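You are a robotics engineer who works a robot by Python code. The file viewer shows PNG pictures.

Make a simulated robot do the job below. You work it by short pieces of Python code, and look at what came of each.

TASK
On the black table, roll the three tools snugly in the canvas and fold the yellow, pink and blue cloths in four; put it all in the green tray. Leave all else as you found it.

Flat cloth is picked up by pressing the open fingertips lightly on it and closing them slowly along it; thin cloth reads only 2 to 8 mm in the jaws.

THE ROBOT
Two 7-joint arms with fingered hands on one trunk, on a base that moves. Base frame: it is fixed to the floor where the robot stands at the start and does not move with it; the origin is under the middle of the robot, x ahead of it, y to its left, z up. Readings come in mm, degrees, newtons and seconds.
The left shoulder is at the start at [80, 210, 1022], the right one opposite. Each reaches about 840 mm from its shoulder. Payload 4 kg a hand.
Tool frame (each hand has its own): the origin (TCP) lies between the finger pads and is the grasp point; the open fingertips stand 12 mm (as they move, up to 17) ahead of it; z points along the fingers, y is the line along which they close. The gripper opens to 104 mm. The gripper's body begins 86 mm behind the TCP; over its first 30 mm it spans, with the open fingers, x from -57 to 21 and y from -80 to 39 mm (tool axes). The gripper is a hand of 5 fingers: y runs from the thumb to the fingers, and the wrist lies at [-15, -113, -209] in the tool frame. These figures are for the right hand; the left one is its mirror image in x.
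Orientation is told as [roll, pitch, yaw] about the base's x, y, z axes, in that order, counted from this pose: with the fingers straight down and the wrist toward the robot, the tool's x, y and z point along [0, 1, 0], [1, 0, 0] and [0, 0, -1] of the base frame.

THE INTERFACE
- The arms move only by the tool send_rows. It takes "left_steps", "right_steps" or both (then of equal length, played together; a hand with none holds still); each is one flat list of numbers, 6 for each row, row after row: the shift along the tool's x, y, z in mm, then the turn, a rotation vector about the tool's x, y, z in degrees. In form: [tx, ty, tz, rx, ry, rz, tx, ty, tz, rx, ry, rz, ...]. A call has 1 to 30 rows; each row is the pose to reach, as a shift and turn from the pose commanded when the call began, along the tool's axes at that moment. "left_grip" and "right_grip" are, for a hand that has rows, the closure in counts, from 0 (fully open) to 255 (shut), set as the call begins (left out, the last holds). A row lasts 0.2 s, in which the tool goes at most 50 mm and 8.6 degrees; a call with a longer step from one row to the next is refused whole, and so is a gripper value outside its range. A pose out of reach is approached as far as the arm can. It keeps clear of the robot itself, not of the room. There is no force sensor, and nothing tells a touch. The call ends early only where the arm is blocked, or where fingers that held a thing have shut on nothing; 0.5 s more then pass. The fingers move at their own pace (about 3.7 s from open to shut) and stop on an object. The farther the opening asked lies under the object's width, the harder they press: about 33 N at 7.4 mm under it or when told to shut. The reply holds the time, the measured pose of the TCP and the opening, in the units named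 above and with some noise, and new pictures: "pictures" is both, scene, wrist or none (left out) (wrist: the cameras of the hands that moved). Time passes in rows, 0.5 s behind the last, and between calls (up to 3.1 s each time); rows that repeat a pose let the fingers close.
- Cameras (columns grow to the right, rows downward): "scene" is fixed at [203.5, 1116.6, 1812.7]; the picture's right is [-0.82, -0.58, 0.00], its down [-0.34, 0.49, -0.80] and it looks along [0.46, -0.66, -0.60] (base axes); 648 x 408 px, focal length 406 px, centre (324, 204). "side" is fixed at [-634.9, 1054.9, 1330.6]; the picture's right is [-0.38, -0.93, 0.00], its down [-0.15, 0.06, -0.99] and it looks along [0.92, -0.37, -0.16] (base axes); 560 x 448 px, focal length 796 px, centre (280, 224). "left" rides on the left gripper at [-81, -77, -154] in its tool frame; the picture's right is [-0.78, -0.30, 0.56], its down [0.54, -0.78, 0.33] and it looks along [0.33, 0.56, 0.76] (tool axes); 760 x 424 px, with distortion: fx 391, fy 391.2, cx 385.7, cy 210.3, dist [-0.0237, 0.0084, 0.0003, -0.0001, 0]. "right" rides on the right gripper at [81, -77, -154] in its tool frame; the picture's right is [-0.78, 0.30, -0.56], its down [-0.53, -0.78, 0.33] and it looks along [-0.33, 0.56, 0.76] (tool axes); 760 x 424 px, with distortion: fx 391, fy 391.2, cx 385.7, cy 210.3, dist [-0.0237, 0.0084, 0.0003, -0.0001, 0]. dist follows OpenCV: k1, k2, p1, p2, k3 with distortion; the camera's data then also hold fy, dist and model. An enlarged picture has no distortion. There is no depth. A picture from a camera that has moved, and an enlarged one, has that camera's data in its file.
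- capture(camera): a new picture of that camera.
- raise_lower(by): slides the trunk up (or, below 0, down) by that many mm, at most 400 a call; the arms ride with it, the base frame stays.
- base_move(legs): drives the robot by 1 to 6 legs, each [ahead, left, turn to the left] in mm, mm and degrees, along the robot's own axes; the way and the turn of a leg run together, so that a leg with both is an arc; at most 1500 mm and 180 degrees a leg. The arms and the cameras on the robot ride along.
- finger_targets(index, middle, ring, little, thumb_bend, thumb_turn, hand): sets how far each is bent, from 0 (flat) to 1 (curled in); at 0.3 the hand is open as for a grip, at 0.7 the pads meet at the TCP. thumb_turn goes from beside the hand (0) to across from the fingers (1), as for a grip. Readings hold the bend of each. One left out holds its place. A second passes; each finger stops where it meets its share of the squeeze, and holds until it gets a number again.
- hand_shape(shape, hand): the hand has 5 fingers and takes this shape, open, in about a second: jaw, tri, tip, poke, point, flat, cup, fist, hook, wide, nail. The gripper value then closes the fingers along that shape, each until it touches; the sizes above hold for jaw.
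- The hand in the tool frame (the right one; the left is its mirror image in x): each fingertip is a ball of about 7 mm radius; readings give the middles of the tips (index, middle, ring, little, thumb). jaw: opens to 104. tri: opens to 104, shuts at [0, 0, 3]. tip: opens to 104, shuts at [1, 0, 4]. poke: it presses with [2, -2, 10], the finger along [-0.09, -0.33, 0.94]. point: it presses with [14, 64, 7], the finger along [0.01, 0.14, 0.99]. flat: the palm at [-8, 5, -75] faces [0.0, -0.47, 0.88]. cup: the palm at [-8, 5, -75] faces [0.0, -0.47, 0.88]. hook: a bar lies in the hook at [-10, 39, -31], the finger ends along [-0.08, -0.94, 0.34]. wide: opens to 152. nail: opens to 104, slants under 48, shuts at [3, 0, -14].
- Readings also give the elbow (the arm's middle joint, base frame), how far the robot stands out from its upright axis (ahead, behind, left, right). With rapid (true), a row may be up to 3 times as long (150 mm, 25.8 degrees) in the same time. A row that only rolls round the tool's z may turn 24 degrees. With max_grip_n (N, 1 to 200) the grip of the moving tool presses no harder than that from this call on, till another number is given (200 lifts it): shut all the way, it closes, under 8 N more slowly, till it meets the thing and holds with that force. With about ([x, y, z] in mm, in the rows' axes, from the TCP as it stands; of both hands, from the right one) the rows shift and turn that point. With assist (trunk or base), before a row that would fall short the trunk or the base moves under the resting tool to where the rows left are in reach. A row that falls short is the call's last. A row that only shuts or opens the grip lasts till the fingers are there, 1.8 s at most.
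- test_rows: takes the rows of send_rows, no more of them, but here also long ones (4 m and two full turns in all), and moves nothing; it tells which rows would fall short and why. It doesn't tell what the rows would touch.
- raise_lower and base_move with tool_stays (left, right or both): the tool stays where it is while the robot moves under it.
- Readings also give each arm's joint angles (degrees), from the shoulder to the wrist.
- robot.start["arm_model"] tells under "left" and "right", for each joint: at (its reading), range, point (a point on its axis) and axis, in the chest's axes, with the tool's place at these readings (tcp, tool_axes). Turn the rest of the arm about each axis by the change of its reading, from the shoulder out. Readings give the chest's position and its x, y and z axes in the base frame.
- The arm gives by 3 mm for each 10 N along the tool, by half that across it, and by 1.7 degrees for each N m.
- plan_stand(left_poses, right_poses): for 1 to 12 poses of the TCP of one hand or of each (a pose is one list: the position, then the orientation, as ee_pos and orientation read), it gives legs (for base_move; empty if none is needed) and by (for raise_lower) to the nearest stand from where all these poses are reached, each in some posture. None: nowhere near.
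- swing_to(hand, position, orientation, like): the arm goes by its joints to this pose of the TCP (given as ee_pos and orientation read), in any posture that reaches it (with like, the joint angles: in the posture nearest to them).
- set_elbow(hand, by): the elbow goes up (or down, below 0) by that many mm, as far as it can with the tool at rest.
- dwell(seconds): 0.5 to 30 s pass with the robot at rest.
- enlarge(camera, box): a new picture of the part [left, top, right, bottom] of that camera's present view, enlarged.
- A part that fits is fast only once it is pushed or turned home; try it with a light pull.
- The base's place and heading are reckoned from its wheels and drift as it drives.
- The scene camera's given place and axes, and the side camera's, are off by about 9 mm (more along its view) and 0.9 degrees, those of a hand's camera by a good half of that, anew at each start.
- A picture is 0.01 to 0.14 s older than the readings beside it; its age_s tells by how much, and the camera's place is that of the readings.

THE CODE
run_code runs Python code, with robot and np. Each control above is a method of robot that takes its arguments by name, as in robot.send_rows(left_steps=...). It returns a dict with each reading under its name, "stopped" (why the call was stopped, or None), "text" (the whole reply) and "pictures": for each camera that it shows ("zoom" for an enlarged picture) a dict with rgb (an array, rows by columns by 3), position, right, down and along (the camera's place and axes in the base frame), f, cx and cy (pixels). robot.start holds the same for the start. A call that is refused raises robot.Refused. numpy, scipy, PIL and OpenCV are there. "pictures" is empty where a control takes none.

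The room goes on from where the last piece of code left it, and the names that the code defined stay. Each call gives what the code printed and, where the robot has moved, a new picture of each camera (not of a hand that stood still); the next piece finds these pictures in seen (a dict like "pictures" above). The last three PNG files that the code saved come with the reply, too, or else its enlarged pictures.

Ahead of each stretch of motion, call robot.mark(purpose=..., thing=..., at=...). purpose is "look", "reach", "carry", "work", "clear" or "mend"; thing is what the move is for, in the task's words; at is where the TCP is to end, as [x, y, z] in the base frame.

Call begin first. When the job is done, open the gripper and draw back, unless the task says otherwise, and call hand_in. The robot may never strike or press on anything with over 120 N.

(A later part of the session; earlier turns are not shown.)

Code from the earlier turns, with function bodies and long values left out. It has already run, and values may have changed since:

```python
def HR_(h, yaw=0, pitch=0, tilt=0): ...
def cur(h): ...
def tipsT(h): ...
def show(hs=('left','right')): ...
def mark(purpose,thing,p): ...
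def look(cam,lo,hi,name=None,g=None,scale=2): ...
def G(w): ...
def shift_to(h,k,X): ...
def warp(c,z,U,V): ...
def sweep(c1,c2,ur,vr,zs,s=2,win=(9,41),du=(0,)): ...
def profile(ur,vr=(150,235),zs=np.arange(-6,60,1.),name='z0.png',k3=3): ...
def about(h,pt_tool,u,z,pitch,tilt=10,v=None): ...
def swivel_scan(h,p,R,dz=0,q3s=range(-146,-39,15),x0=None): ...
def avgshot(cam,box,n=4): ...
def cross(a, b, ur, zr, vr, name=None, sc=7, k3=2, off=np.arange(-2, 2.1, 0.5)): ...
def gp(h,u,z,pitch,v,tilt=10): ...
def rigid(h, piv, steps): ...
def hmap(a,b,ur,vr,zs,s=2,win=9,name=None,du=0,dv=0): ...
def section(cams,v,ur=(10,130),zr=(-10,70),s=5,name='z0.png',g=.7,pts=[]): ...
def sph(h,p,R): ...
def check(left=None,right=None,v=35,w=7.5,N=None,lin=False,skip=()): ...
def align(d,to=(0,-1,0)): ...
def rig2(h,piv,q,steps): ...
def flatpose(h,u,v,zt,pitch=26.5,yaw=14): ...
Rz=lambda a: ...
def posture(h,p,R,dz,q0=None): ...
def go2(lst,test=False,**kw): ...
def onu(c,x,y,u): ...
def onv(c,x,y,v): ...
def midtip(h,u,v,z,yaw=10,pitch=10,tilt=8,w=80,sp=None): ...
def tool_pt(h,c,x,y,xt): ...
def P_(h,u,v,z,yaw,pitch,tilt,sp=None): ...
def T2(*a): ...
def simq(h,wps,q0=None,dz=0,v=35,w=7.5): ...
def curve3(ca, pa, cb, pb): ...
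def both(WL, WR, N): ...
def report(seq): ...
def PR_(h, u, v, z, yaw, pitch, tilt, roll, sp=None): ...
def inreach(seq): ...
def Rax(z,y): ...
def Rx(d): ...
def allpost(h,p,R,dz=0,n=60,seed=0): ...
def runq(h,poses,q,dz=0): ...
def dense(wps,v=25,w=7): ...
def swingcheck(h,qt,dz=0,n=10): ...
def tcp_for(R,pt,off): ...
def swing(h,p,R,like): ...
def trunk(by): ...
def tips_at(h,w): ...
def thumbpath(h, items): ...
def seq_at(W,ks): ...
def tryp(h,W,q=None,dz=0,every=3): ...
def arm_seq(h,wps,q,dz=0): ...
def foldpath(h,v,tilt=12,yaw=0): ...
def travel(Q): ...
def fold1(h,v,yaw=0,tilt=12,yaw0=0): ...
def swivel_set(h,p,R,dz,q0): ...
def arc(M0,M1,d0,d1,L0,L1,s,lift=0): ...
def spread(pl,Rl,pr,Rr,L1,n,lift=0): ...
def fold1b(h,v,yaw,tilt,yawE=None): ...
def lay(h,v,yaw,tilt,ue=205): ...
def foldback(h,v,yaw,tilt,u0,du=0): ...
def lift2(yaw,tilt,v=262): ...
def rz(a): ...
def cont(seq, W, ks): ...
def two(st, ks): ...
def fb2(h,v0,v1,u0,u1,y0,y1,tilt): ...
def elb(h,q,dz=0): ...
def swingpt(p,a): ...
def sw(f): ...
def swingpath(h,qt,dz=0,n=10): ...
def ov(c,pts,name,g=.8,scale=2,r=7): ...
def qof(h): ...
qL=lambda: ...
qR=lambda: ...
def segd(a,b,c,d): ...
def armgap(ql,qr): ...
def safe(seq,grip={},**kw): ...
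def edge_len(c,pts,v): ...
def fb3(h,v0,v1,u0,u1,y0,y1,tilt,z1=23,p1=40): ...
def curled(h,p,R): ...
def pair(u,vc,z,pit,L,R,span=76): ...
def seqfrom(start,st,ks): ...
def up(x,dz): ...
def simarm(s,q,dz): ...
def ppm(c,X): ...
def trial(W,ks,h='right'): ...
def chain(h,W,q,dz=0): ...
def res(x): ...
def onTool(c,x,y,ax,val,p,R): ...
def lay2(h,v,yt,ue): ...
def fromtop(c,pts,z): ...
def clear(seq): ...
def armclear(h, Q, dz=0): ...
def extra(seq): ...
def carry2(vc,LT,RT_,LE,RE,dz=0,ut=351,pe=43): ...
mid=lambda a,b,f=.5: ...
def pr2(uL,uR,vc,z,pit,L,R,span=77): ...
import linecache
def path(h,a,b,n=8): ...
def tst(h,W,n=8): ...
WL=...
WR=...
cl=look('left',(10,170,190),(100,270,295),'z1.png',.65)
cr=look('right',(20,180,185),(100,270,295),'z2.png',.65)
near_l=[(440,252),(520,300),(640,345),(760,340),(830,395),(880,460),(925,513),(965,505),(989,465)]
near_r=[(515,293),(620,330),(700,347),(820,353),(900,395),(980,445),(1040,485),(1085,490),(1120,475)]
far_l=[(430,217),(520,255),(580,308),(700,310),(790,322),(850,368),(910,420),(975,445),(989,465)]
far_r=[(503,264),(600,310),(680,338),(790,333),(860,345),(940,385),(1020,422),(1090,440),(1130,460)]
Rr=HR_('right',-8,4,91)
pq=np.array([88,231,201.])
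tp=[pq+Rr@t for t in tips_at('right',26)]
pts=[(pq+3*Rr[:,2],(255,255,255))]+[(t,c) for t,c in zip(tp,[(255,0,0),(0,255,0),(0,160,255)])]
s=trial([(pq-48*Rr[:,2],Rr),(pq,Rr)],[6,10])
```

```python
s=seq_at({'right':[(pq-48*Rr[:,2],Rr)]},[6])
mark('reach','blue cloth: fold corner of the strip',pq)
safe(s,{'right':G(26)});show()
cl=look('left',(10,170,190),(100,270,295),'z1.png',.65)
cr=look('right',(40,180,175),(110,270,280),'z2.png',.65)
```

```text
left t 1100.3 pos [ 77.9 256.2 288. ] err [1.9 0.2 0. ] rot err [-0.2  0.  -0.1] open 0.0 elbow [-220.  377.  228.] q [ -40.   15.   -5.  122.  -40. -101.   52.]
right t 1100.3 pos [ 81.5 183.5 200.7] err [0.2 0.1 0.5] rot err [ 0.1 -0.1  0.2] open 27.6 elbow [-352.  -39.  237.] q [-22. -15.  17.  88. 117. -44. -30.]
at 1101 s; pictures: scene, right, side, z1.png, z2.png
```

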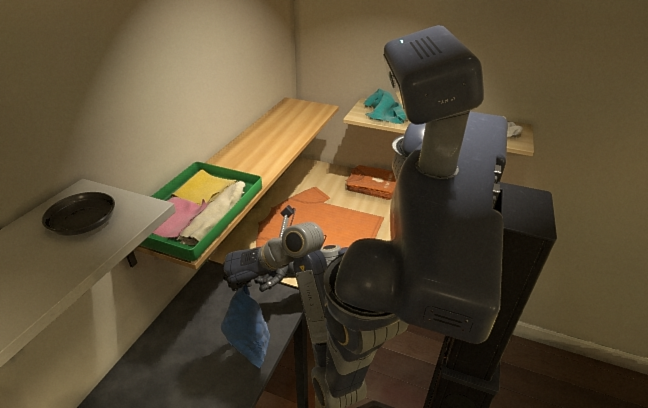

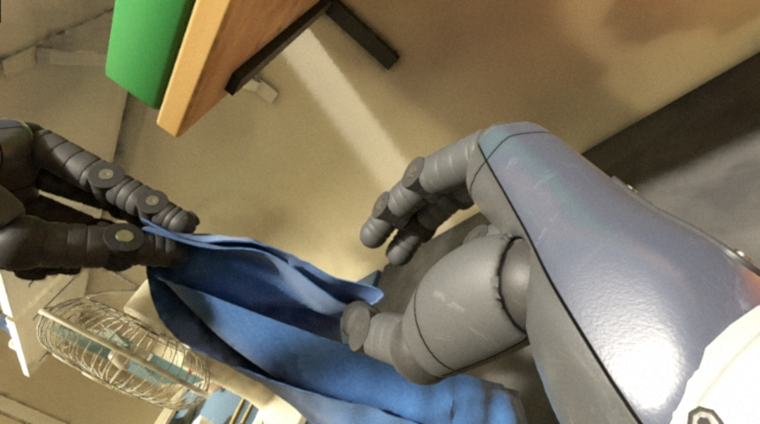

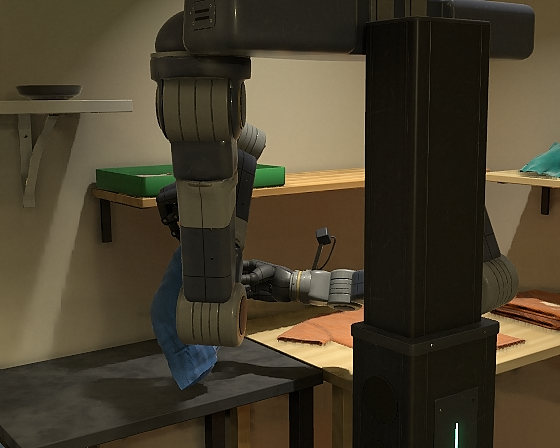

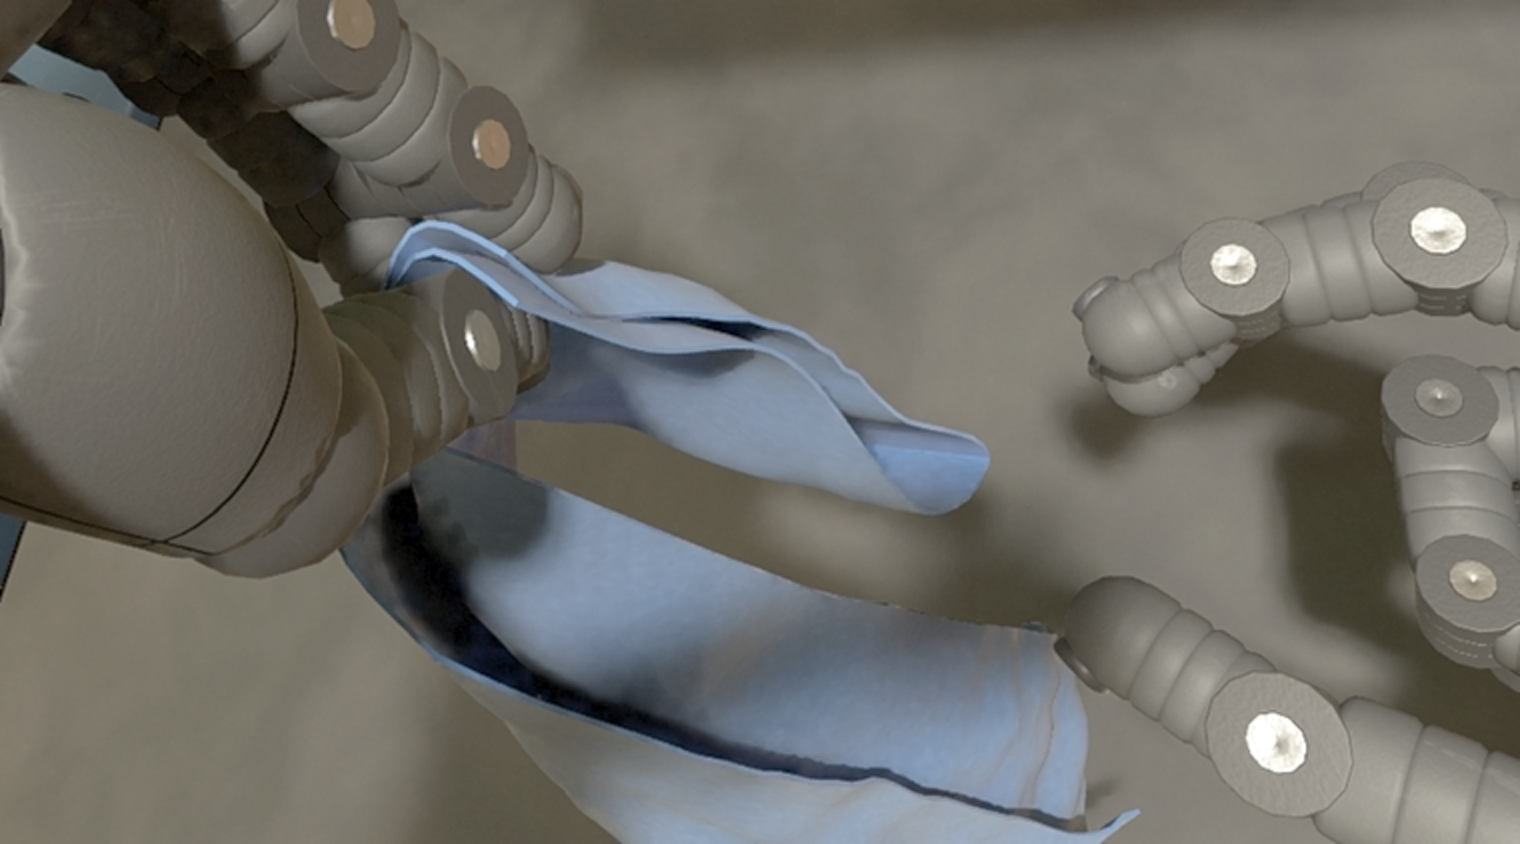

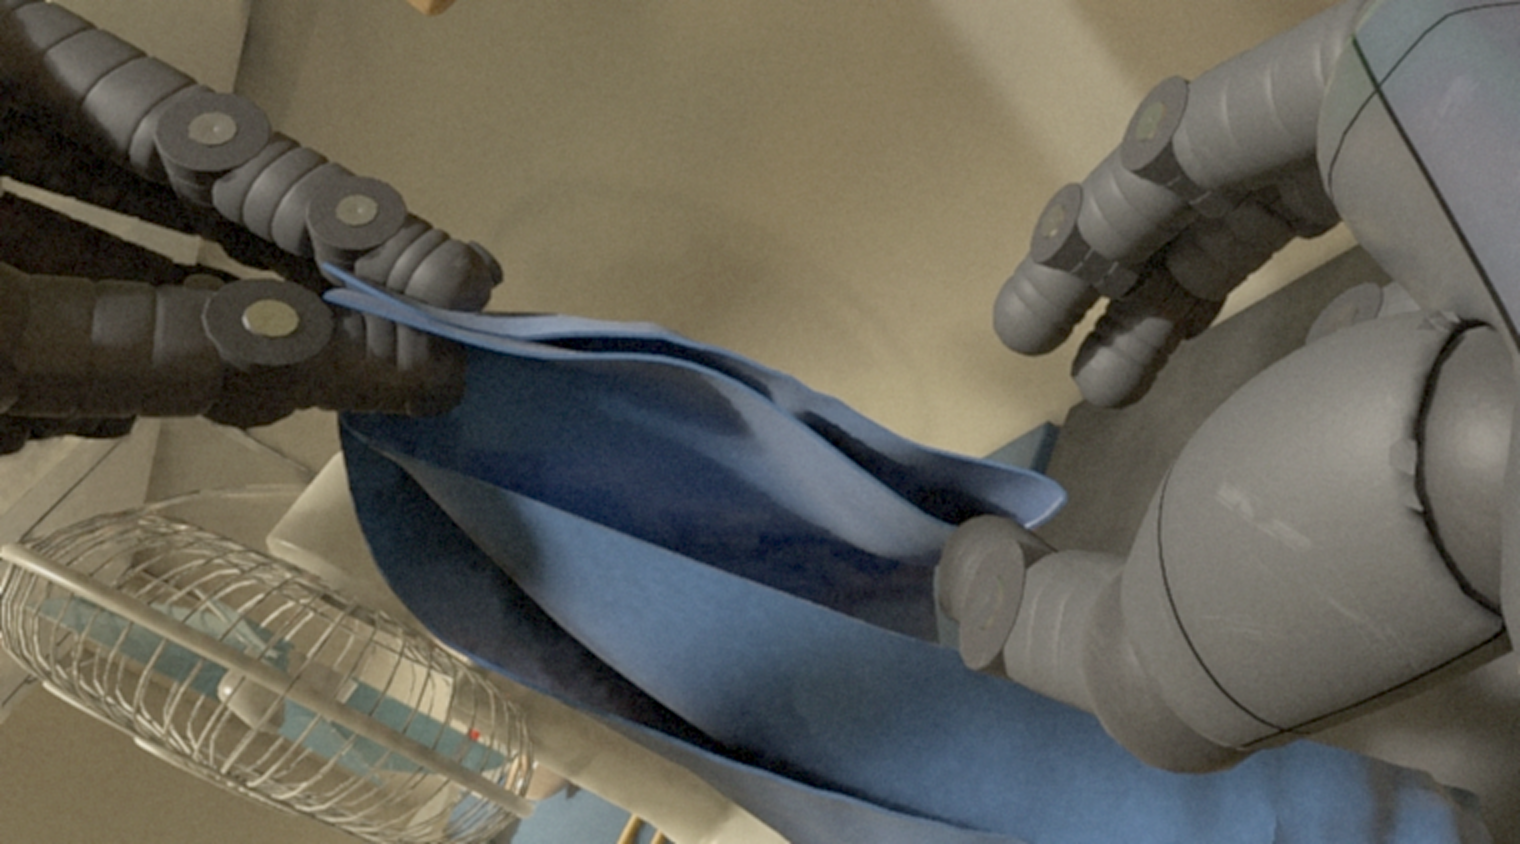

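```python
near_l=[(520,303),(640,350),(760,348),(830,398),(880,462),(925,513),(965,503),(989,463)]
far_l=[(580,312),(700,315),(790,325),(850,370),(905,420),(970,433),(989,463)]
print('near',np.array(curve3(cr,[(540,355),(690,367),(790,420),(860,470),(920,510),(950,524)],cl,near_l)))
print('far',np.array(curve3(cr,[(690,345),(770,377),(830,402),(900,440),(980,460),(1040,476),(1066,495)],cl,far_l)))
print('apex',T2((cl,989,463),(cr,1066,495)),T2((cl,965,503),(cr,1035,525)))
print('pleat',np.array(curve3(cr,[(480,482),(600,522),(720,568),(830,608),(935,645),(1080,708)],cl,[(440,447),(540,482),(640,522),(750,567),(850,598),(950,620),(1055,632)])))
tp=[pq+Rr@t for t in tips_at('right',27)]
pts=[(pq+3*Rr[:,2],(255,255,255))]+[(t,c) for t,c in zip(tp,[(255,0,0),(0,255,0),(0,160,255)])]+[(t,(255,255,0)) for t in tipsT('right')[[0,1,4]]]
ov(cl,pts,'z1.png',.65);ov(cr,pts,'z2.png',.65)
```

```text
near [[ 72.9 232.6 269.2   0. ]
 [ 66.4 198.5 251.7   0.3]
 [ 92.5 240.7 226.2   0. ]
 [ 81.2 222.3 215.    0. ]
 [119.  289.2 176.9   0. ]
 [129.8 306.  161.4   0. ]]
far [[ 84.7 224.5 250.8   0. ]
 [ 92.3 231.6 235.1   0. ]
 [ 99.  238.4 221.5   0. ]
 [109.7 252.9 200.8   0. ]
 [118.7 256.2 180.8   0. ]
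 [126.1 258.8 164.2   0. ]
 [133.5 270.2 150.2   0. ]]
apex (array([ 93.4, 212. , 180.5]), [0.6, 0.6]) (array([ 86.1, 215.2, 182.9]), [0.9, 0.9])
pleat [[ 58.  252.4 264.4   0. ]
 [ 59.7 245.7 245.1   0. ]
 [ 67.3 254.8 221.2   0. ]
 [ 72.1 256.1 198.3   0. ]
 [ 75.2 252.8 176.4   0. ]
 [105.3 305.4 108.2   0. ]]
at 1101 s; pictures: z1.png, z2.png
```

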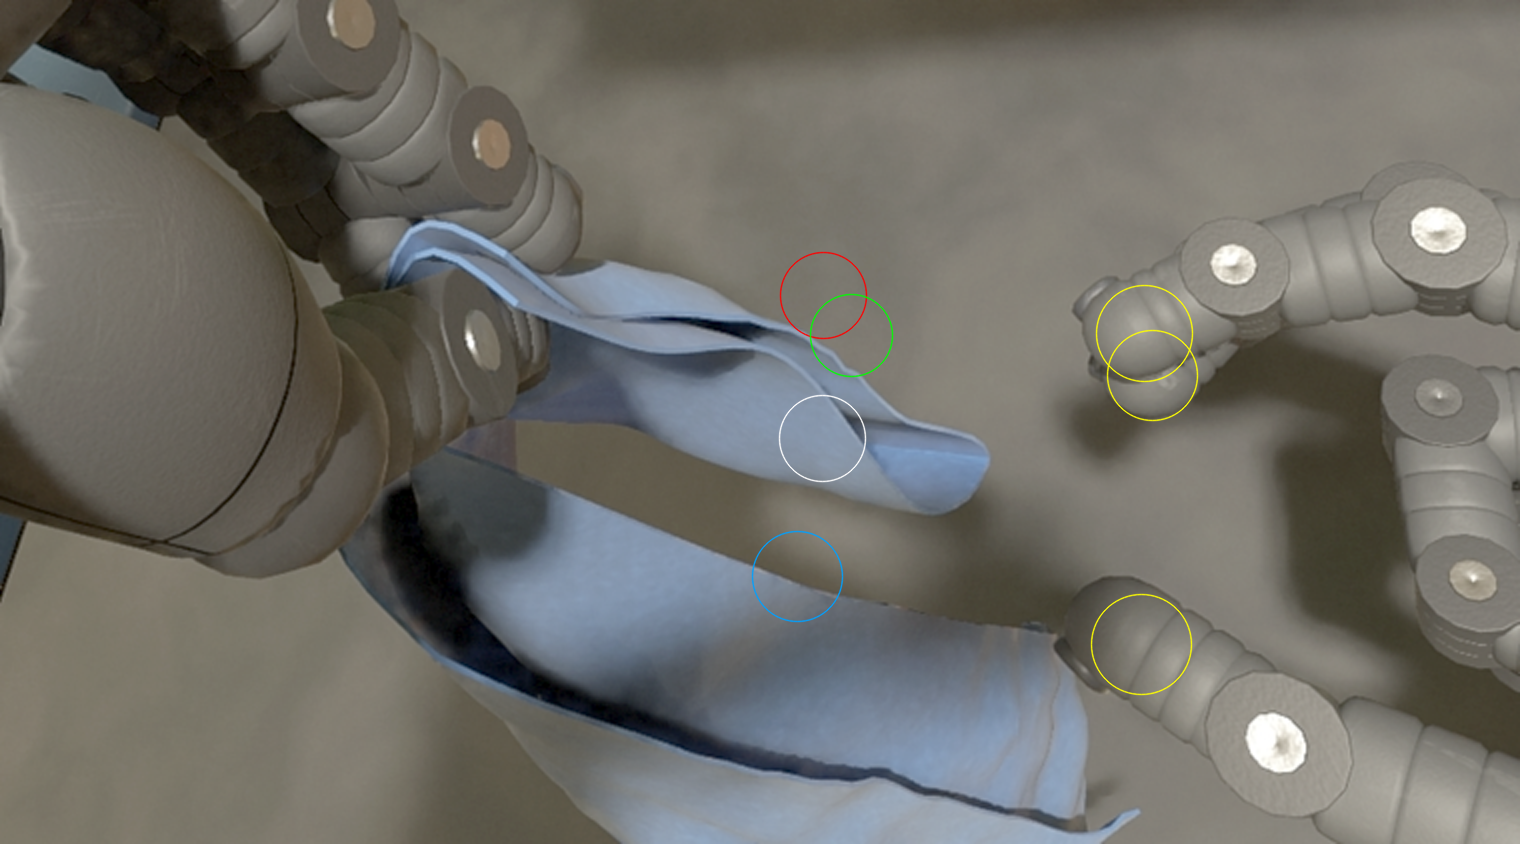

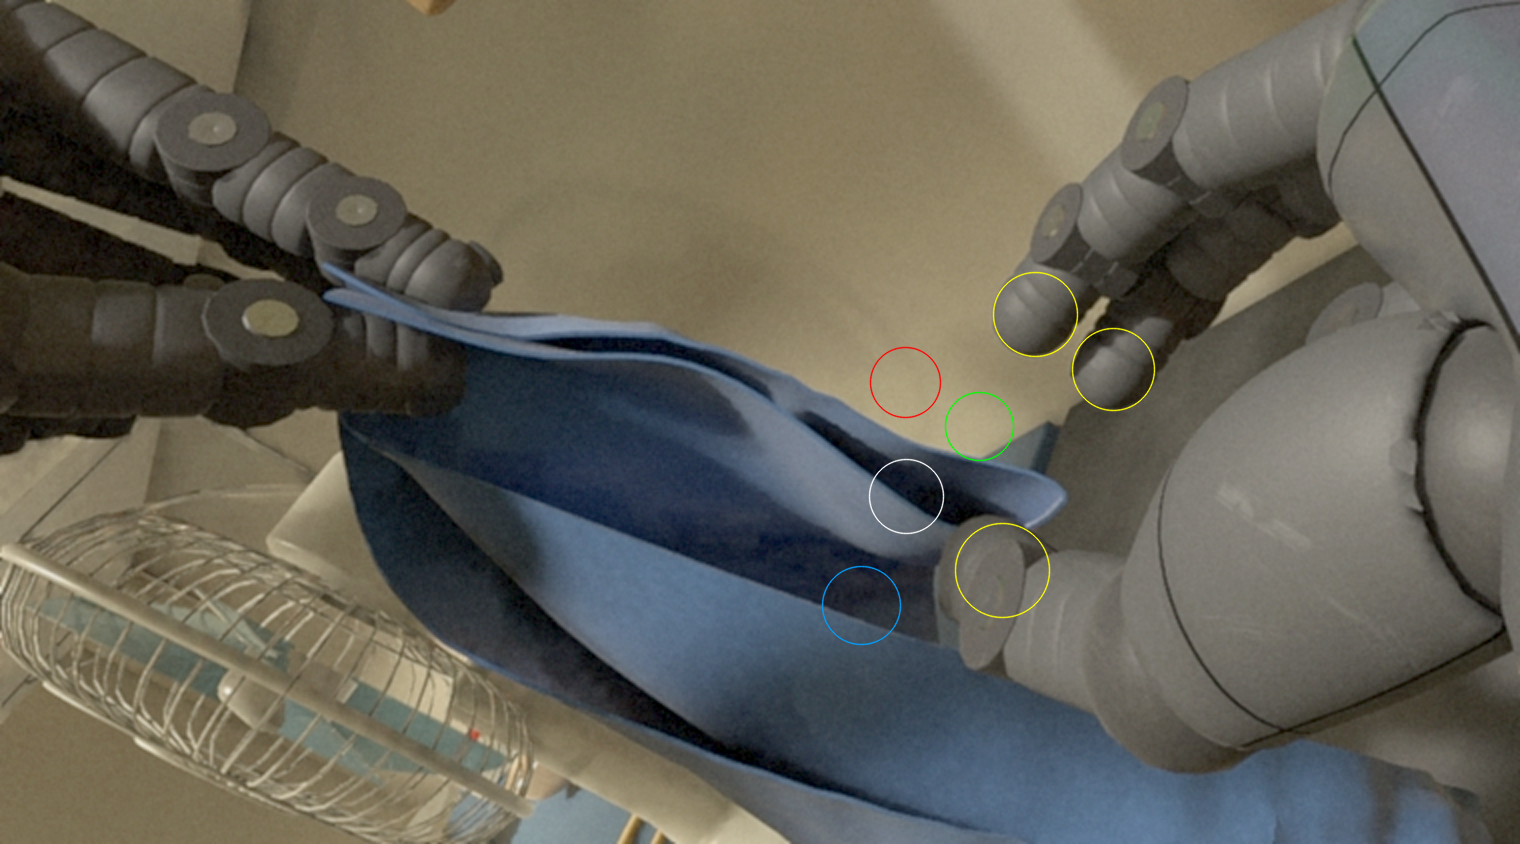

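```python
pq=np.array([90,231,201.])
s=seq_at({'right':[(np.array([86,204,201.]),Rr),(pq,Rr)]},[2,6])
safe(s);show(['right'])
cl=look('left',(10,170,190),(100,270,295),'z1.png',.65)
cr=look('right',(40,190,175),(110,270,280),'z2.png',.65)
cs=look('scene',(10,170,170),(110,280,300),'z0.png',.5)
```

```text
right t 1102.6 pos [ 90.2 230.6 201.1] err [ 0.2 -0.4  0.1] rot err [-0.  -0.1 -0. ] open 27.6 elbow [-336.  -36.  233.] q [-23. -11.   9.  86. 120. -35. -34.]
at 1104 s; pictures: scene, right, side, z1.png, z2.png, z0.png
```

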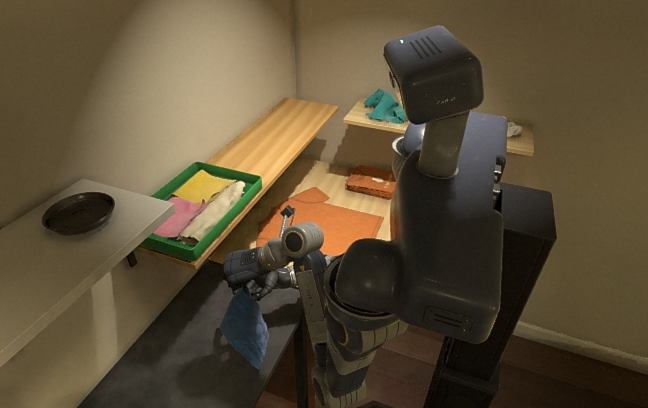

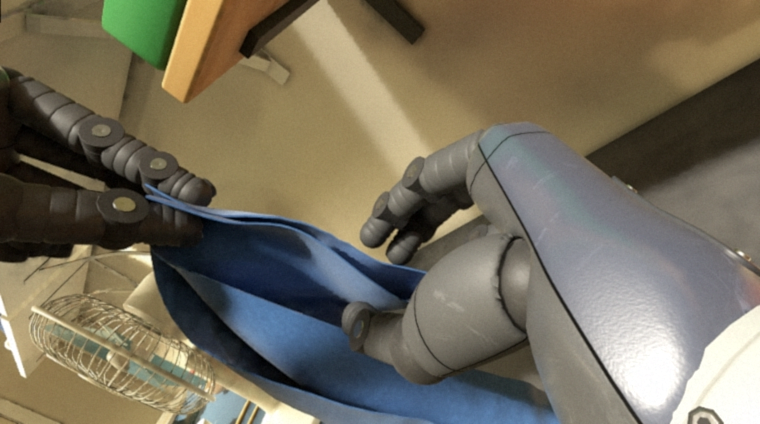

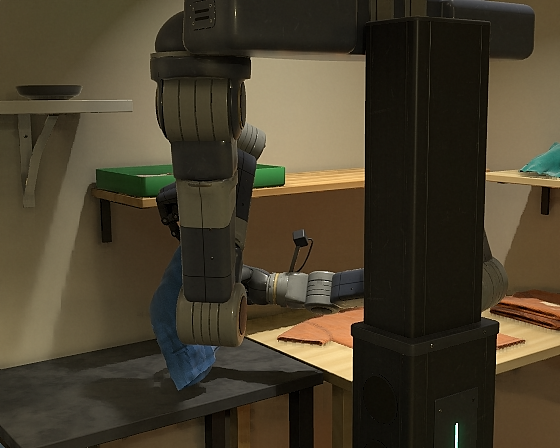

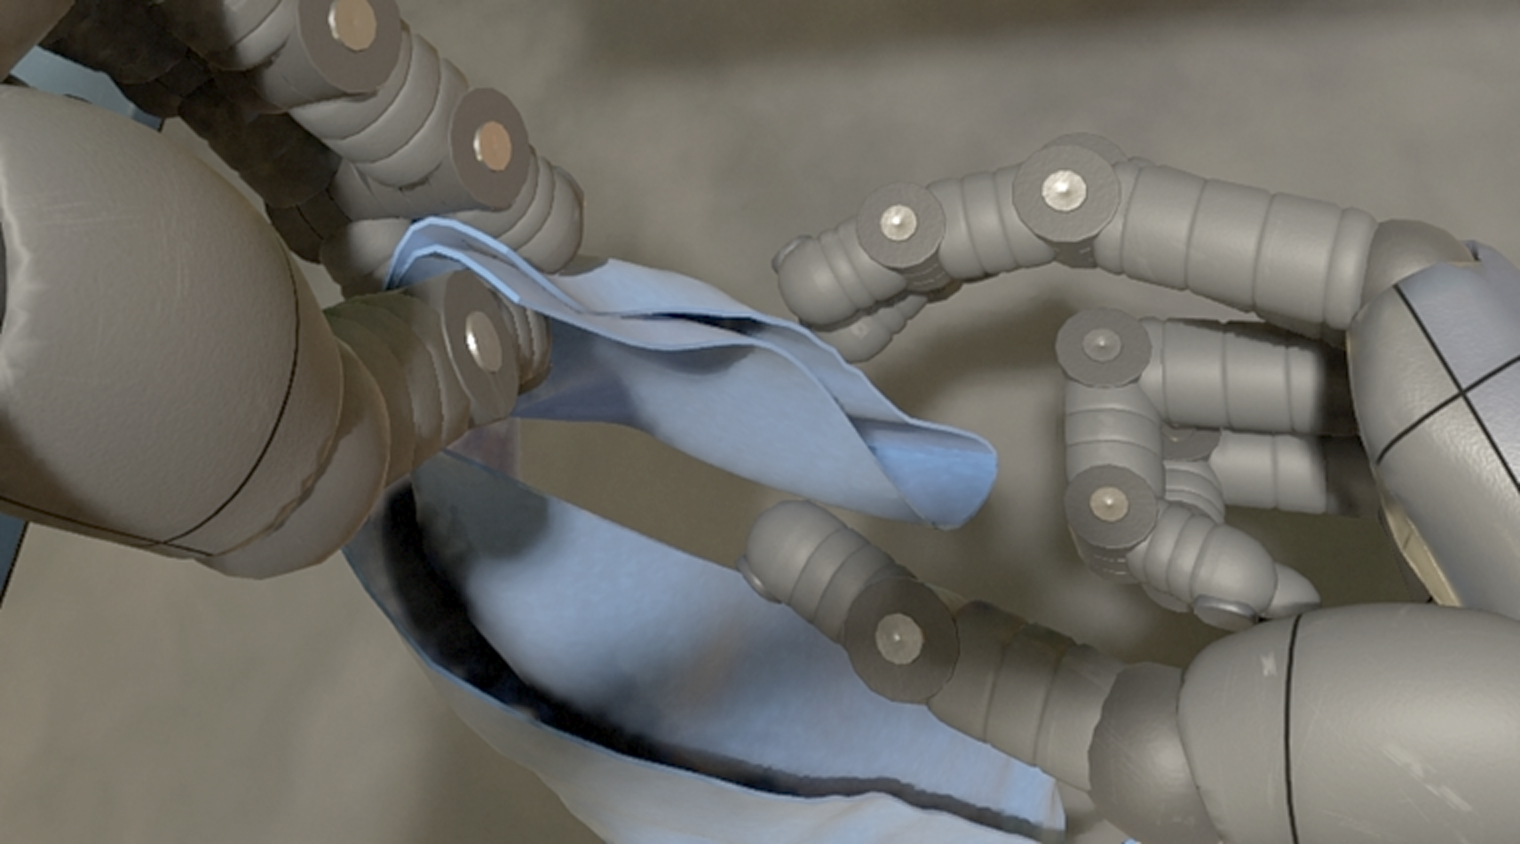

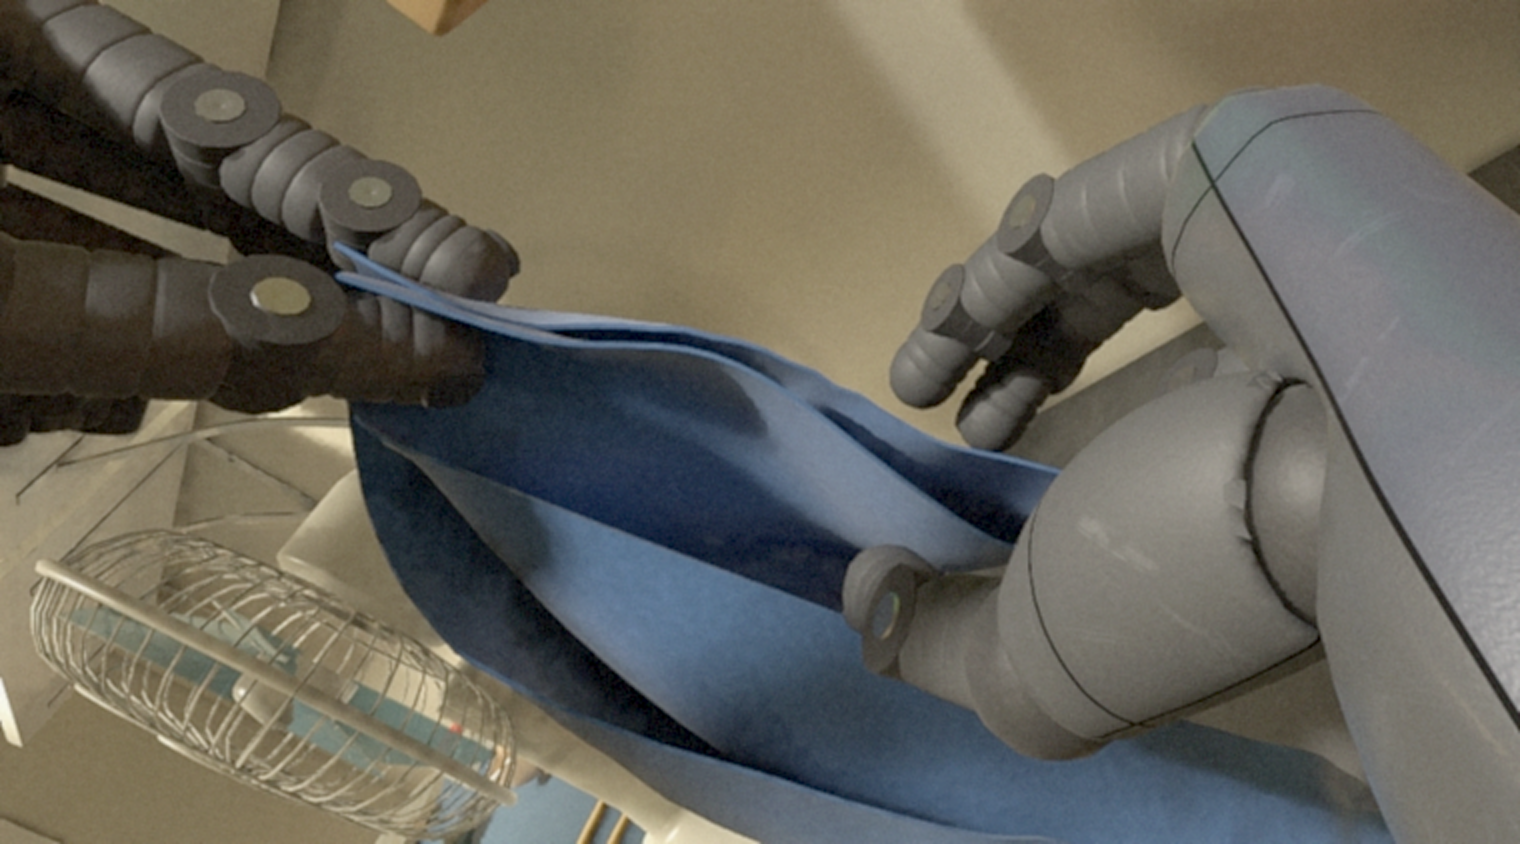

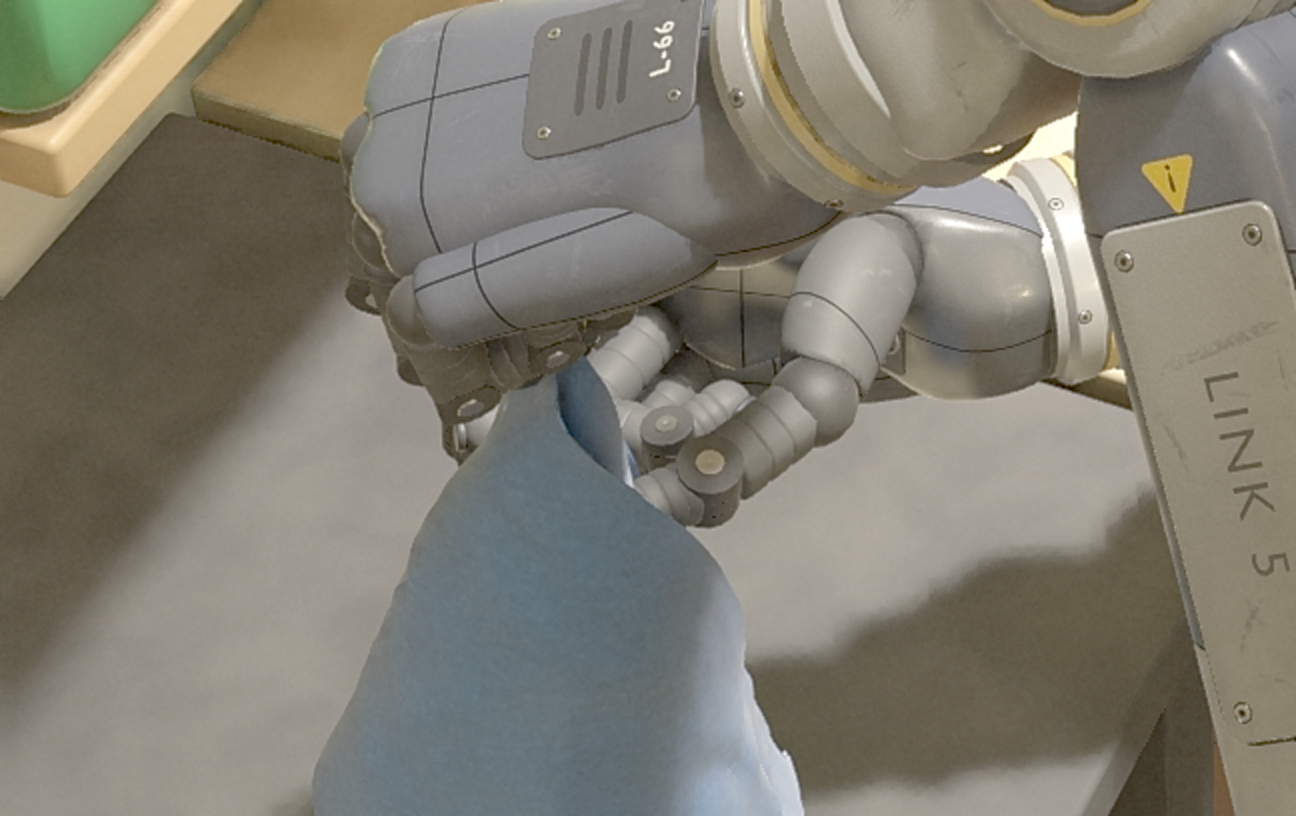

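```python
s=seq_at({'right':[(pq+[-3,-1,0],Rr)]},[2]);s['right']+=[s['right'][-1]]
safe(s,{'right':255},max_grip_n=20);show();print(np.linalg.norm(cur('left')[0]-cur('right')[0]))
cs=look('scene',(10,170,170),(110,280,300),'z0.png',.5)
cl=look('left',(10,170,200),(100,270,295),'z1.png',.65)
cr=look('right',(40,190,180),(100,270,295),'z2.png',.65)
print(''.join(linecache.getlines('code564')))
print(tipsT('left')[[0,1,4]].round(1),tipsT('right')[[0,1,4]].round(1))
```

```text
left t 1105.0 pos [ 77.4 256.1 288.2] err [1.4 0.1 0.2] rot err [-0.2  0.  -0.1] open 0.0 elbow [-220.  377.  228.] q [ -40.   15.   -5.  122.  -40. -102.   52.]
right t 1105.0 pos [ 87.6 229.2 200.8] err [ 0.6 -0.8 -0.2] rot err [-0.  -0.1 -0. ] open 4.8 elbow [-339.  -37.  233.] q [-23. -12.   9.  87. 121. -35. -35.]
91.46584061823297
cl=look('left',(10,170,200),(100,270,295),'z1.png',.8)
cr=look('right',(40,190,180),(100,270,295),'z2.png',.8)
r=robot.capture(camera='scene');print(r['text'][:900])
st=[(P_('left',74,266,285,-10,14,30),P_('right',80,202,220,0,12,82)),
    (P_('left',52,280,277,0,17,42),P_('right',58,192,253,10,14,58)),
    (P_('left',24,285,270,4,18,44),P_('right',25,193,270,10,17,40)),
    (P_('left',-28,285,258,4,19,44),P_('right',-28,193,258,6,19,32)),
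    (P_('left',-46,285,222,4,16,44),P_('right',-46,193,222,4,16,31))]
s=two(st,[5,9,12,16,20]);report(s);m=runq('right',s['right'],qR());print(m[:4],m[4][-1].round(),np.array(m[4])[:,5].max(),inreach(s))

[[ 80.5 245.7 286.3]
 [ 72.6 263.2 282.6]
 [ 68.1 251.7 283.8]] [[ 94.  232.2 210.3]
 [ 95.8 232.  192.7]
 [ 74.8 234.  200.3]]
at 1106 s; pictures: scene, right, side, z0.png, z1.png, z2.png
```

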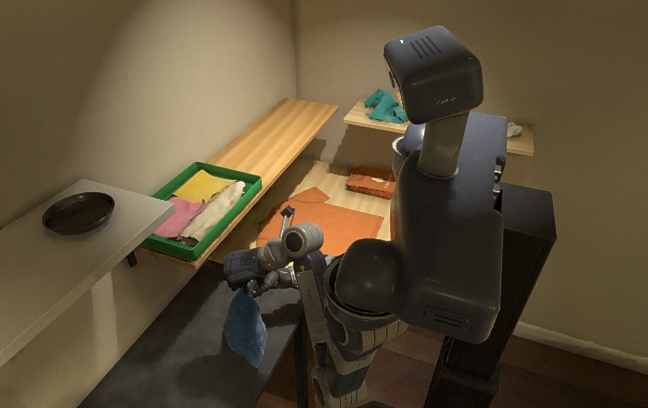

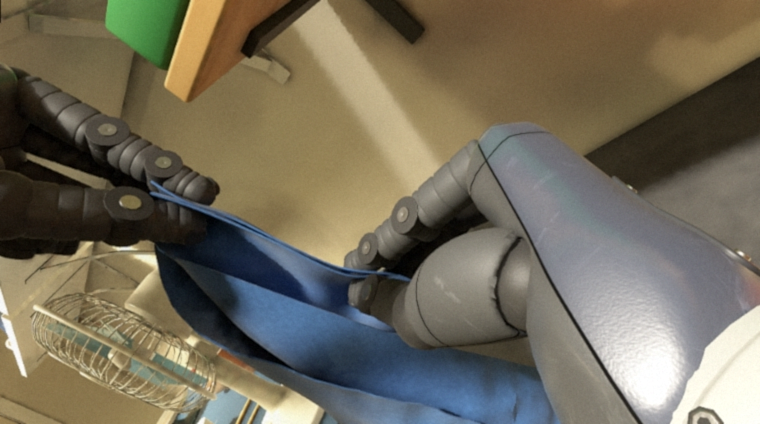

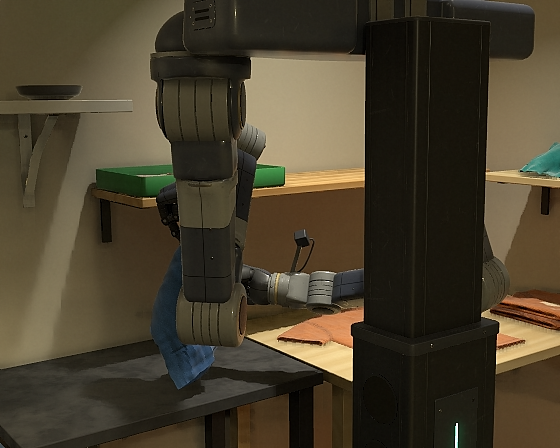

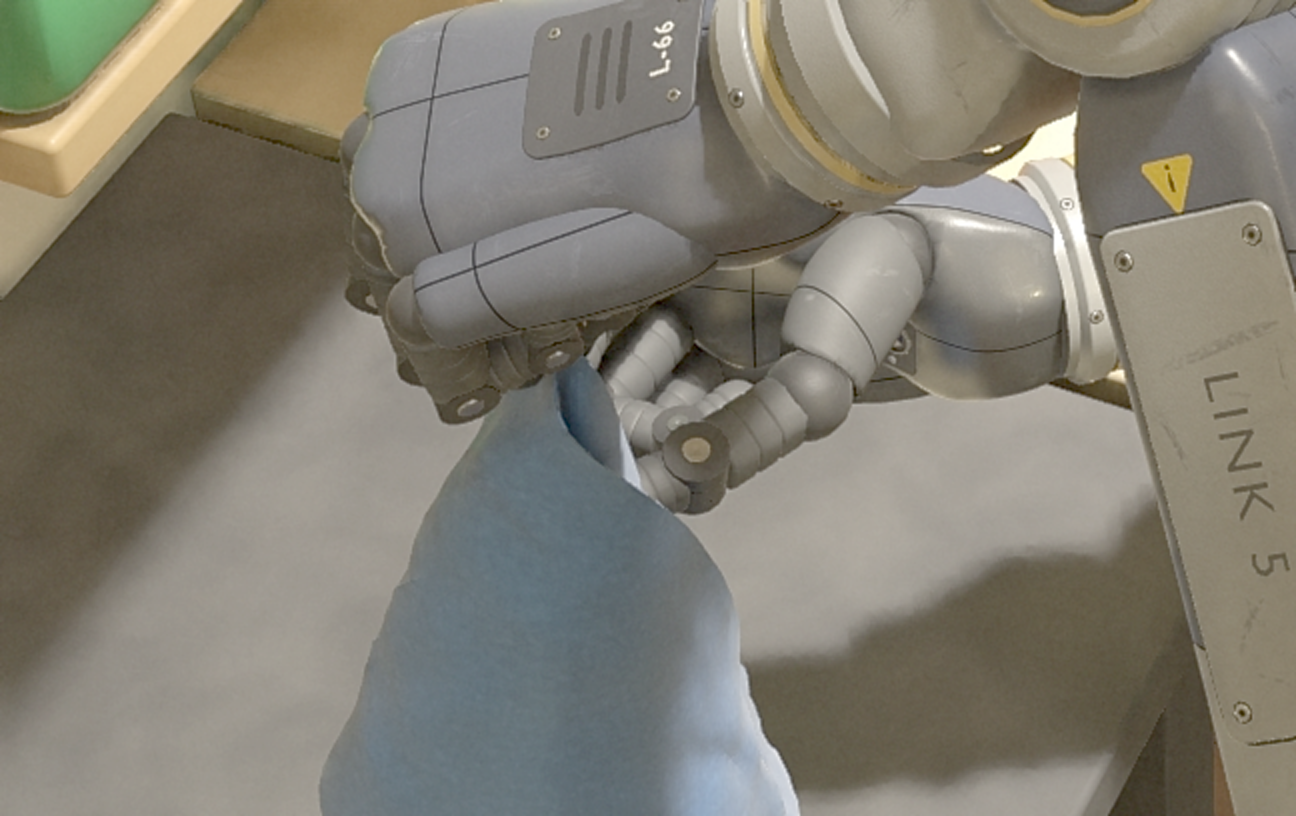

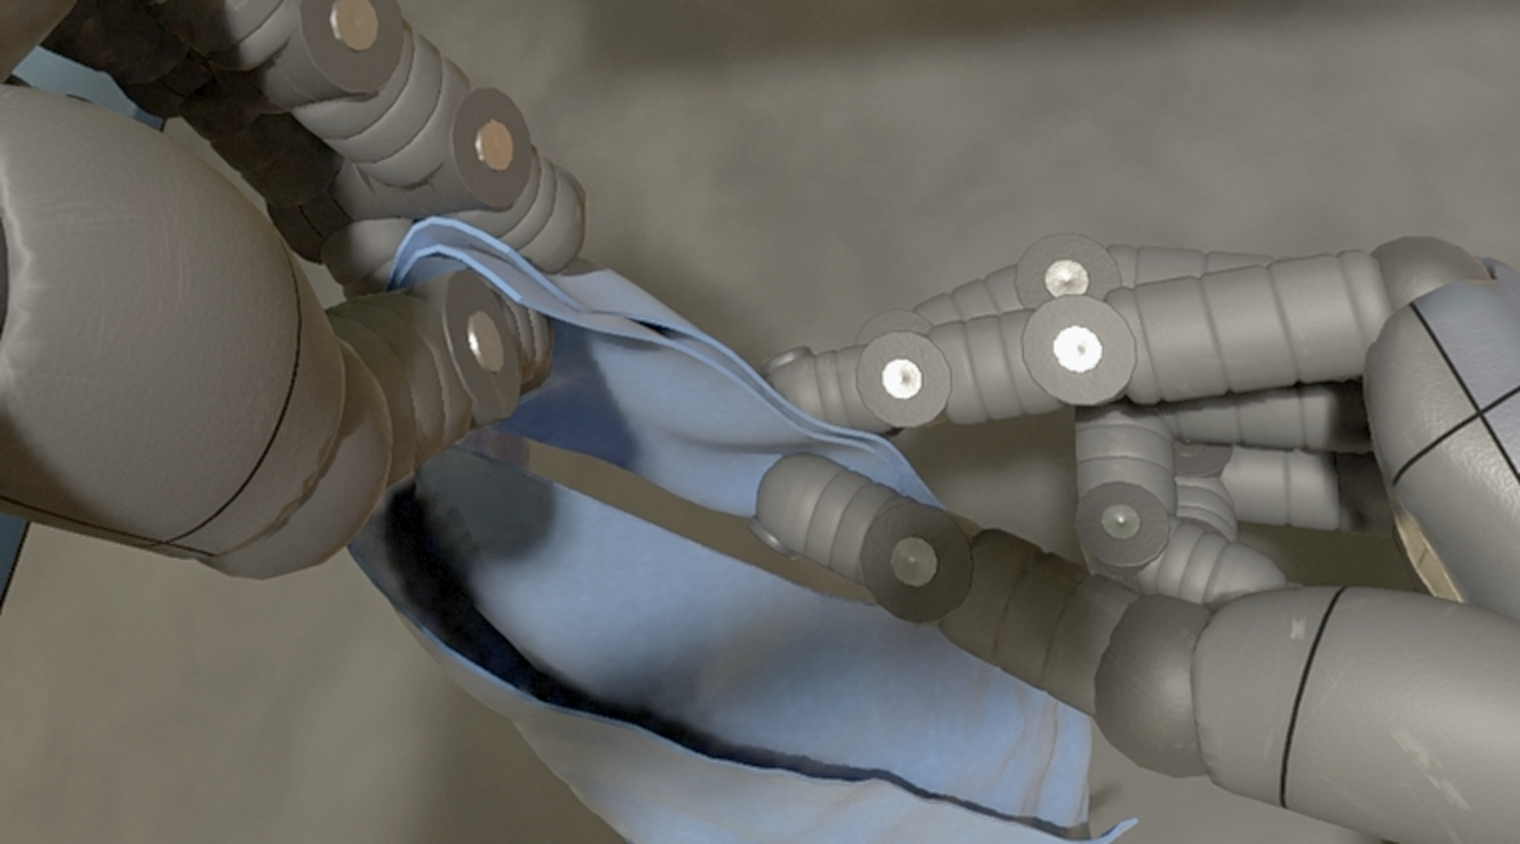

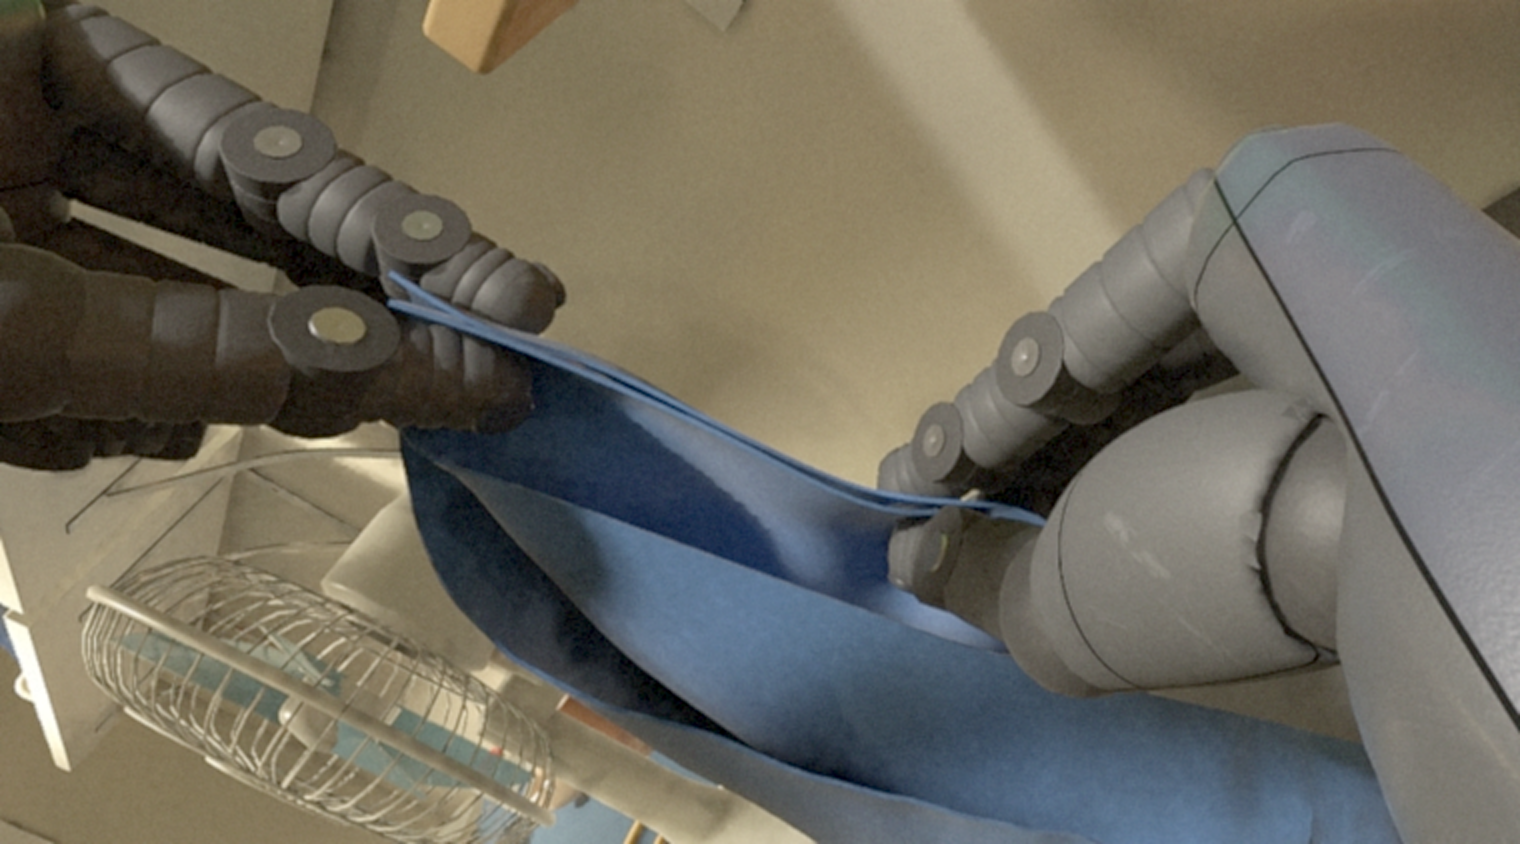

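```python
st=[(P_('left',74,266,285,-10,14,30),P_('right',80,203,219,2,12,82)),
    (P_('left',52,280,277,0,17,42),P_('right',58,192,253,10,14,58)),
    (P_('left',24,285,272,4,18,44),P_('right',25,193,272,10,17,40)),
    (P_('left',-28,285,264,4,19,44),P_('right',-28,193,264,6,19,32)),
    (P_('left',-46,285,222,4,16,44),P_('right',-46,193,222,4,16,31))]
s=two(st,[5,9,12,16,20]);report(s);simarm(s,{'left':qL(),'right':qR()},0);m=runq('right',s['right'],qR());print(np.array(m[4])[:,5].max(),inreach(s))
```

```text
rows 20 span 91 93 {'hands': (73, 19, (12, 12))}
   left (12, np.float64(0.0), 179, 11) [-15. -44.  17. 130.  71. -44. -22.] [-483.  460.  320.]
   right (7, np.float64(0.0), 213, 11) [-22. -38. -13. 135.  -6. -37.  33.] [-448.  -88.  299.]
-36.55823141015402 True
at 1107 s; pictures: scene, side
```

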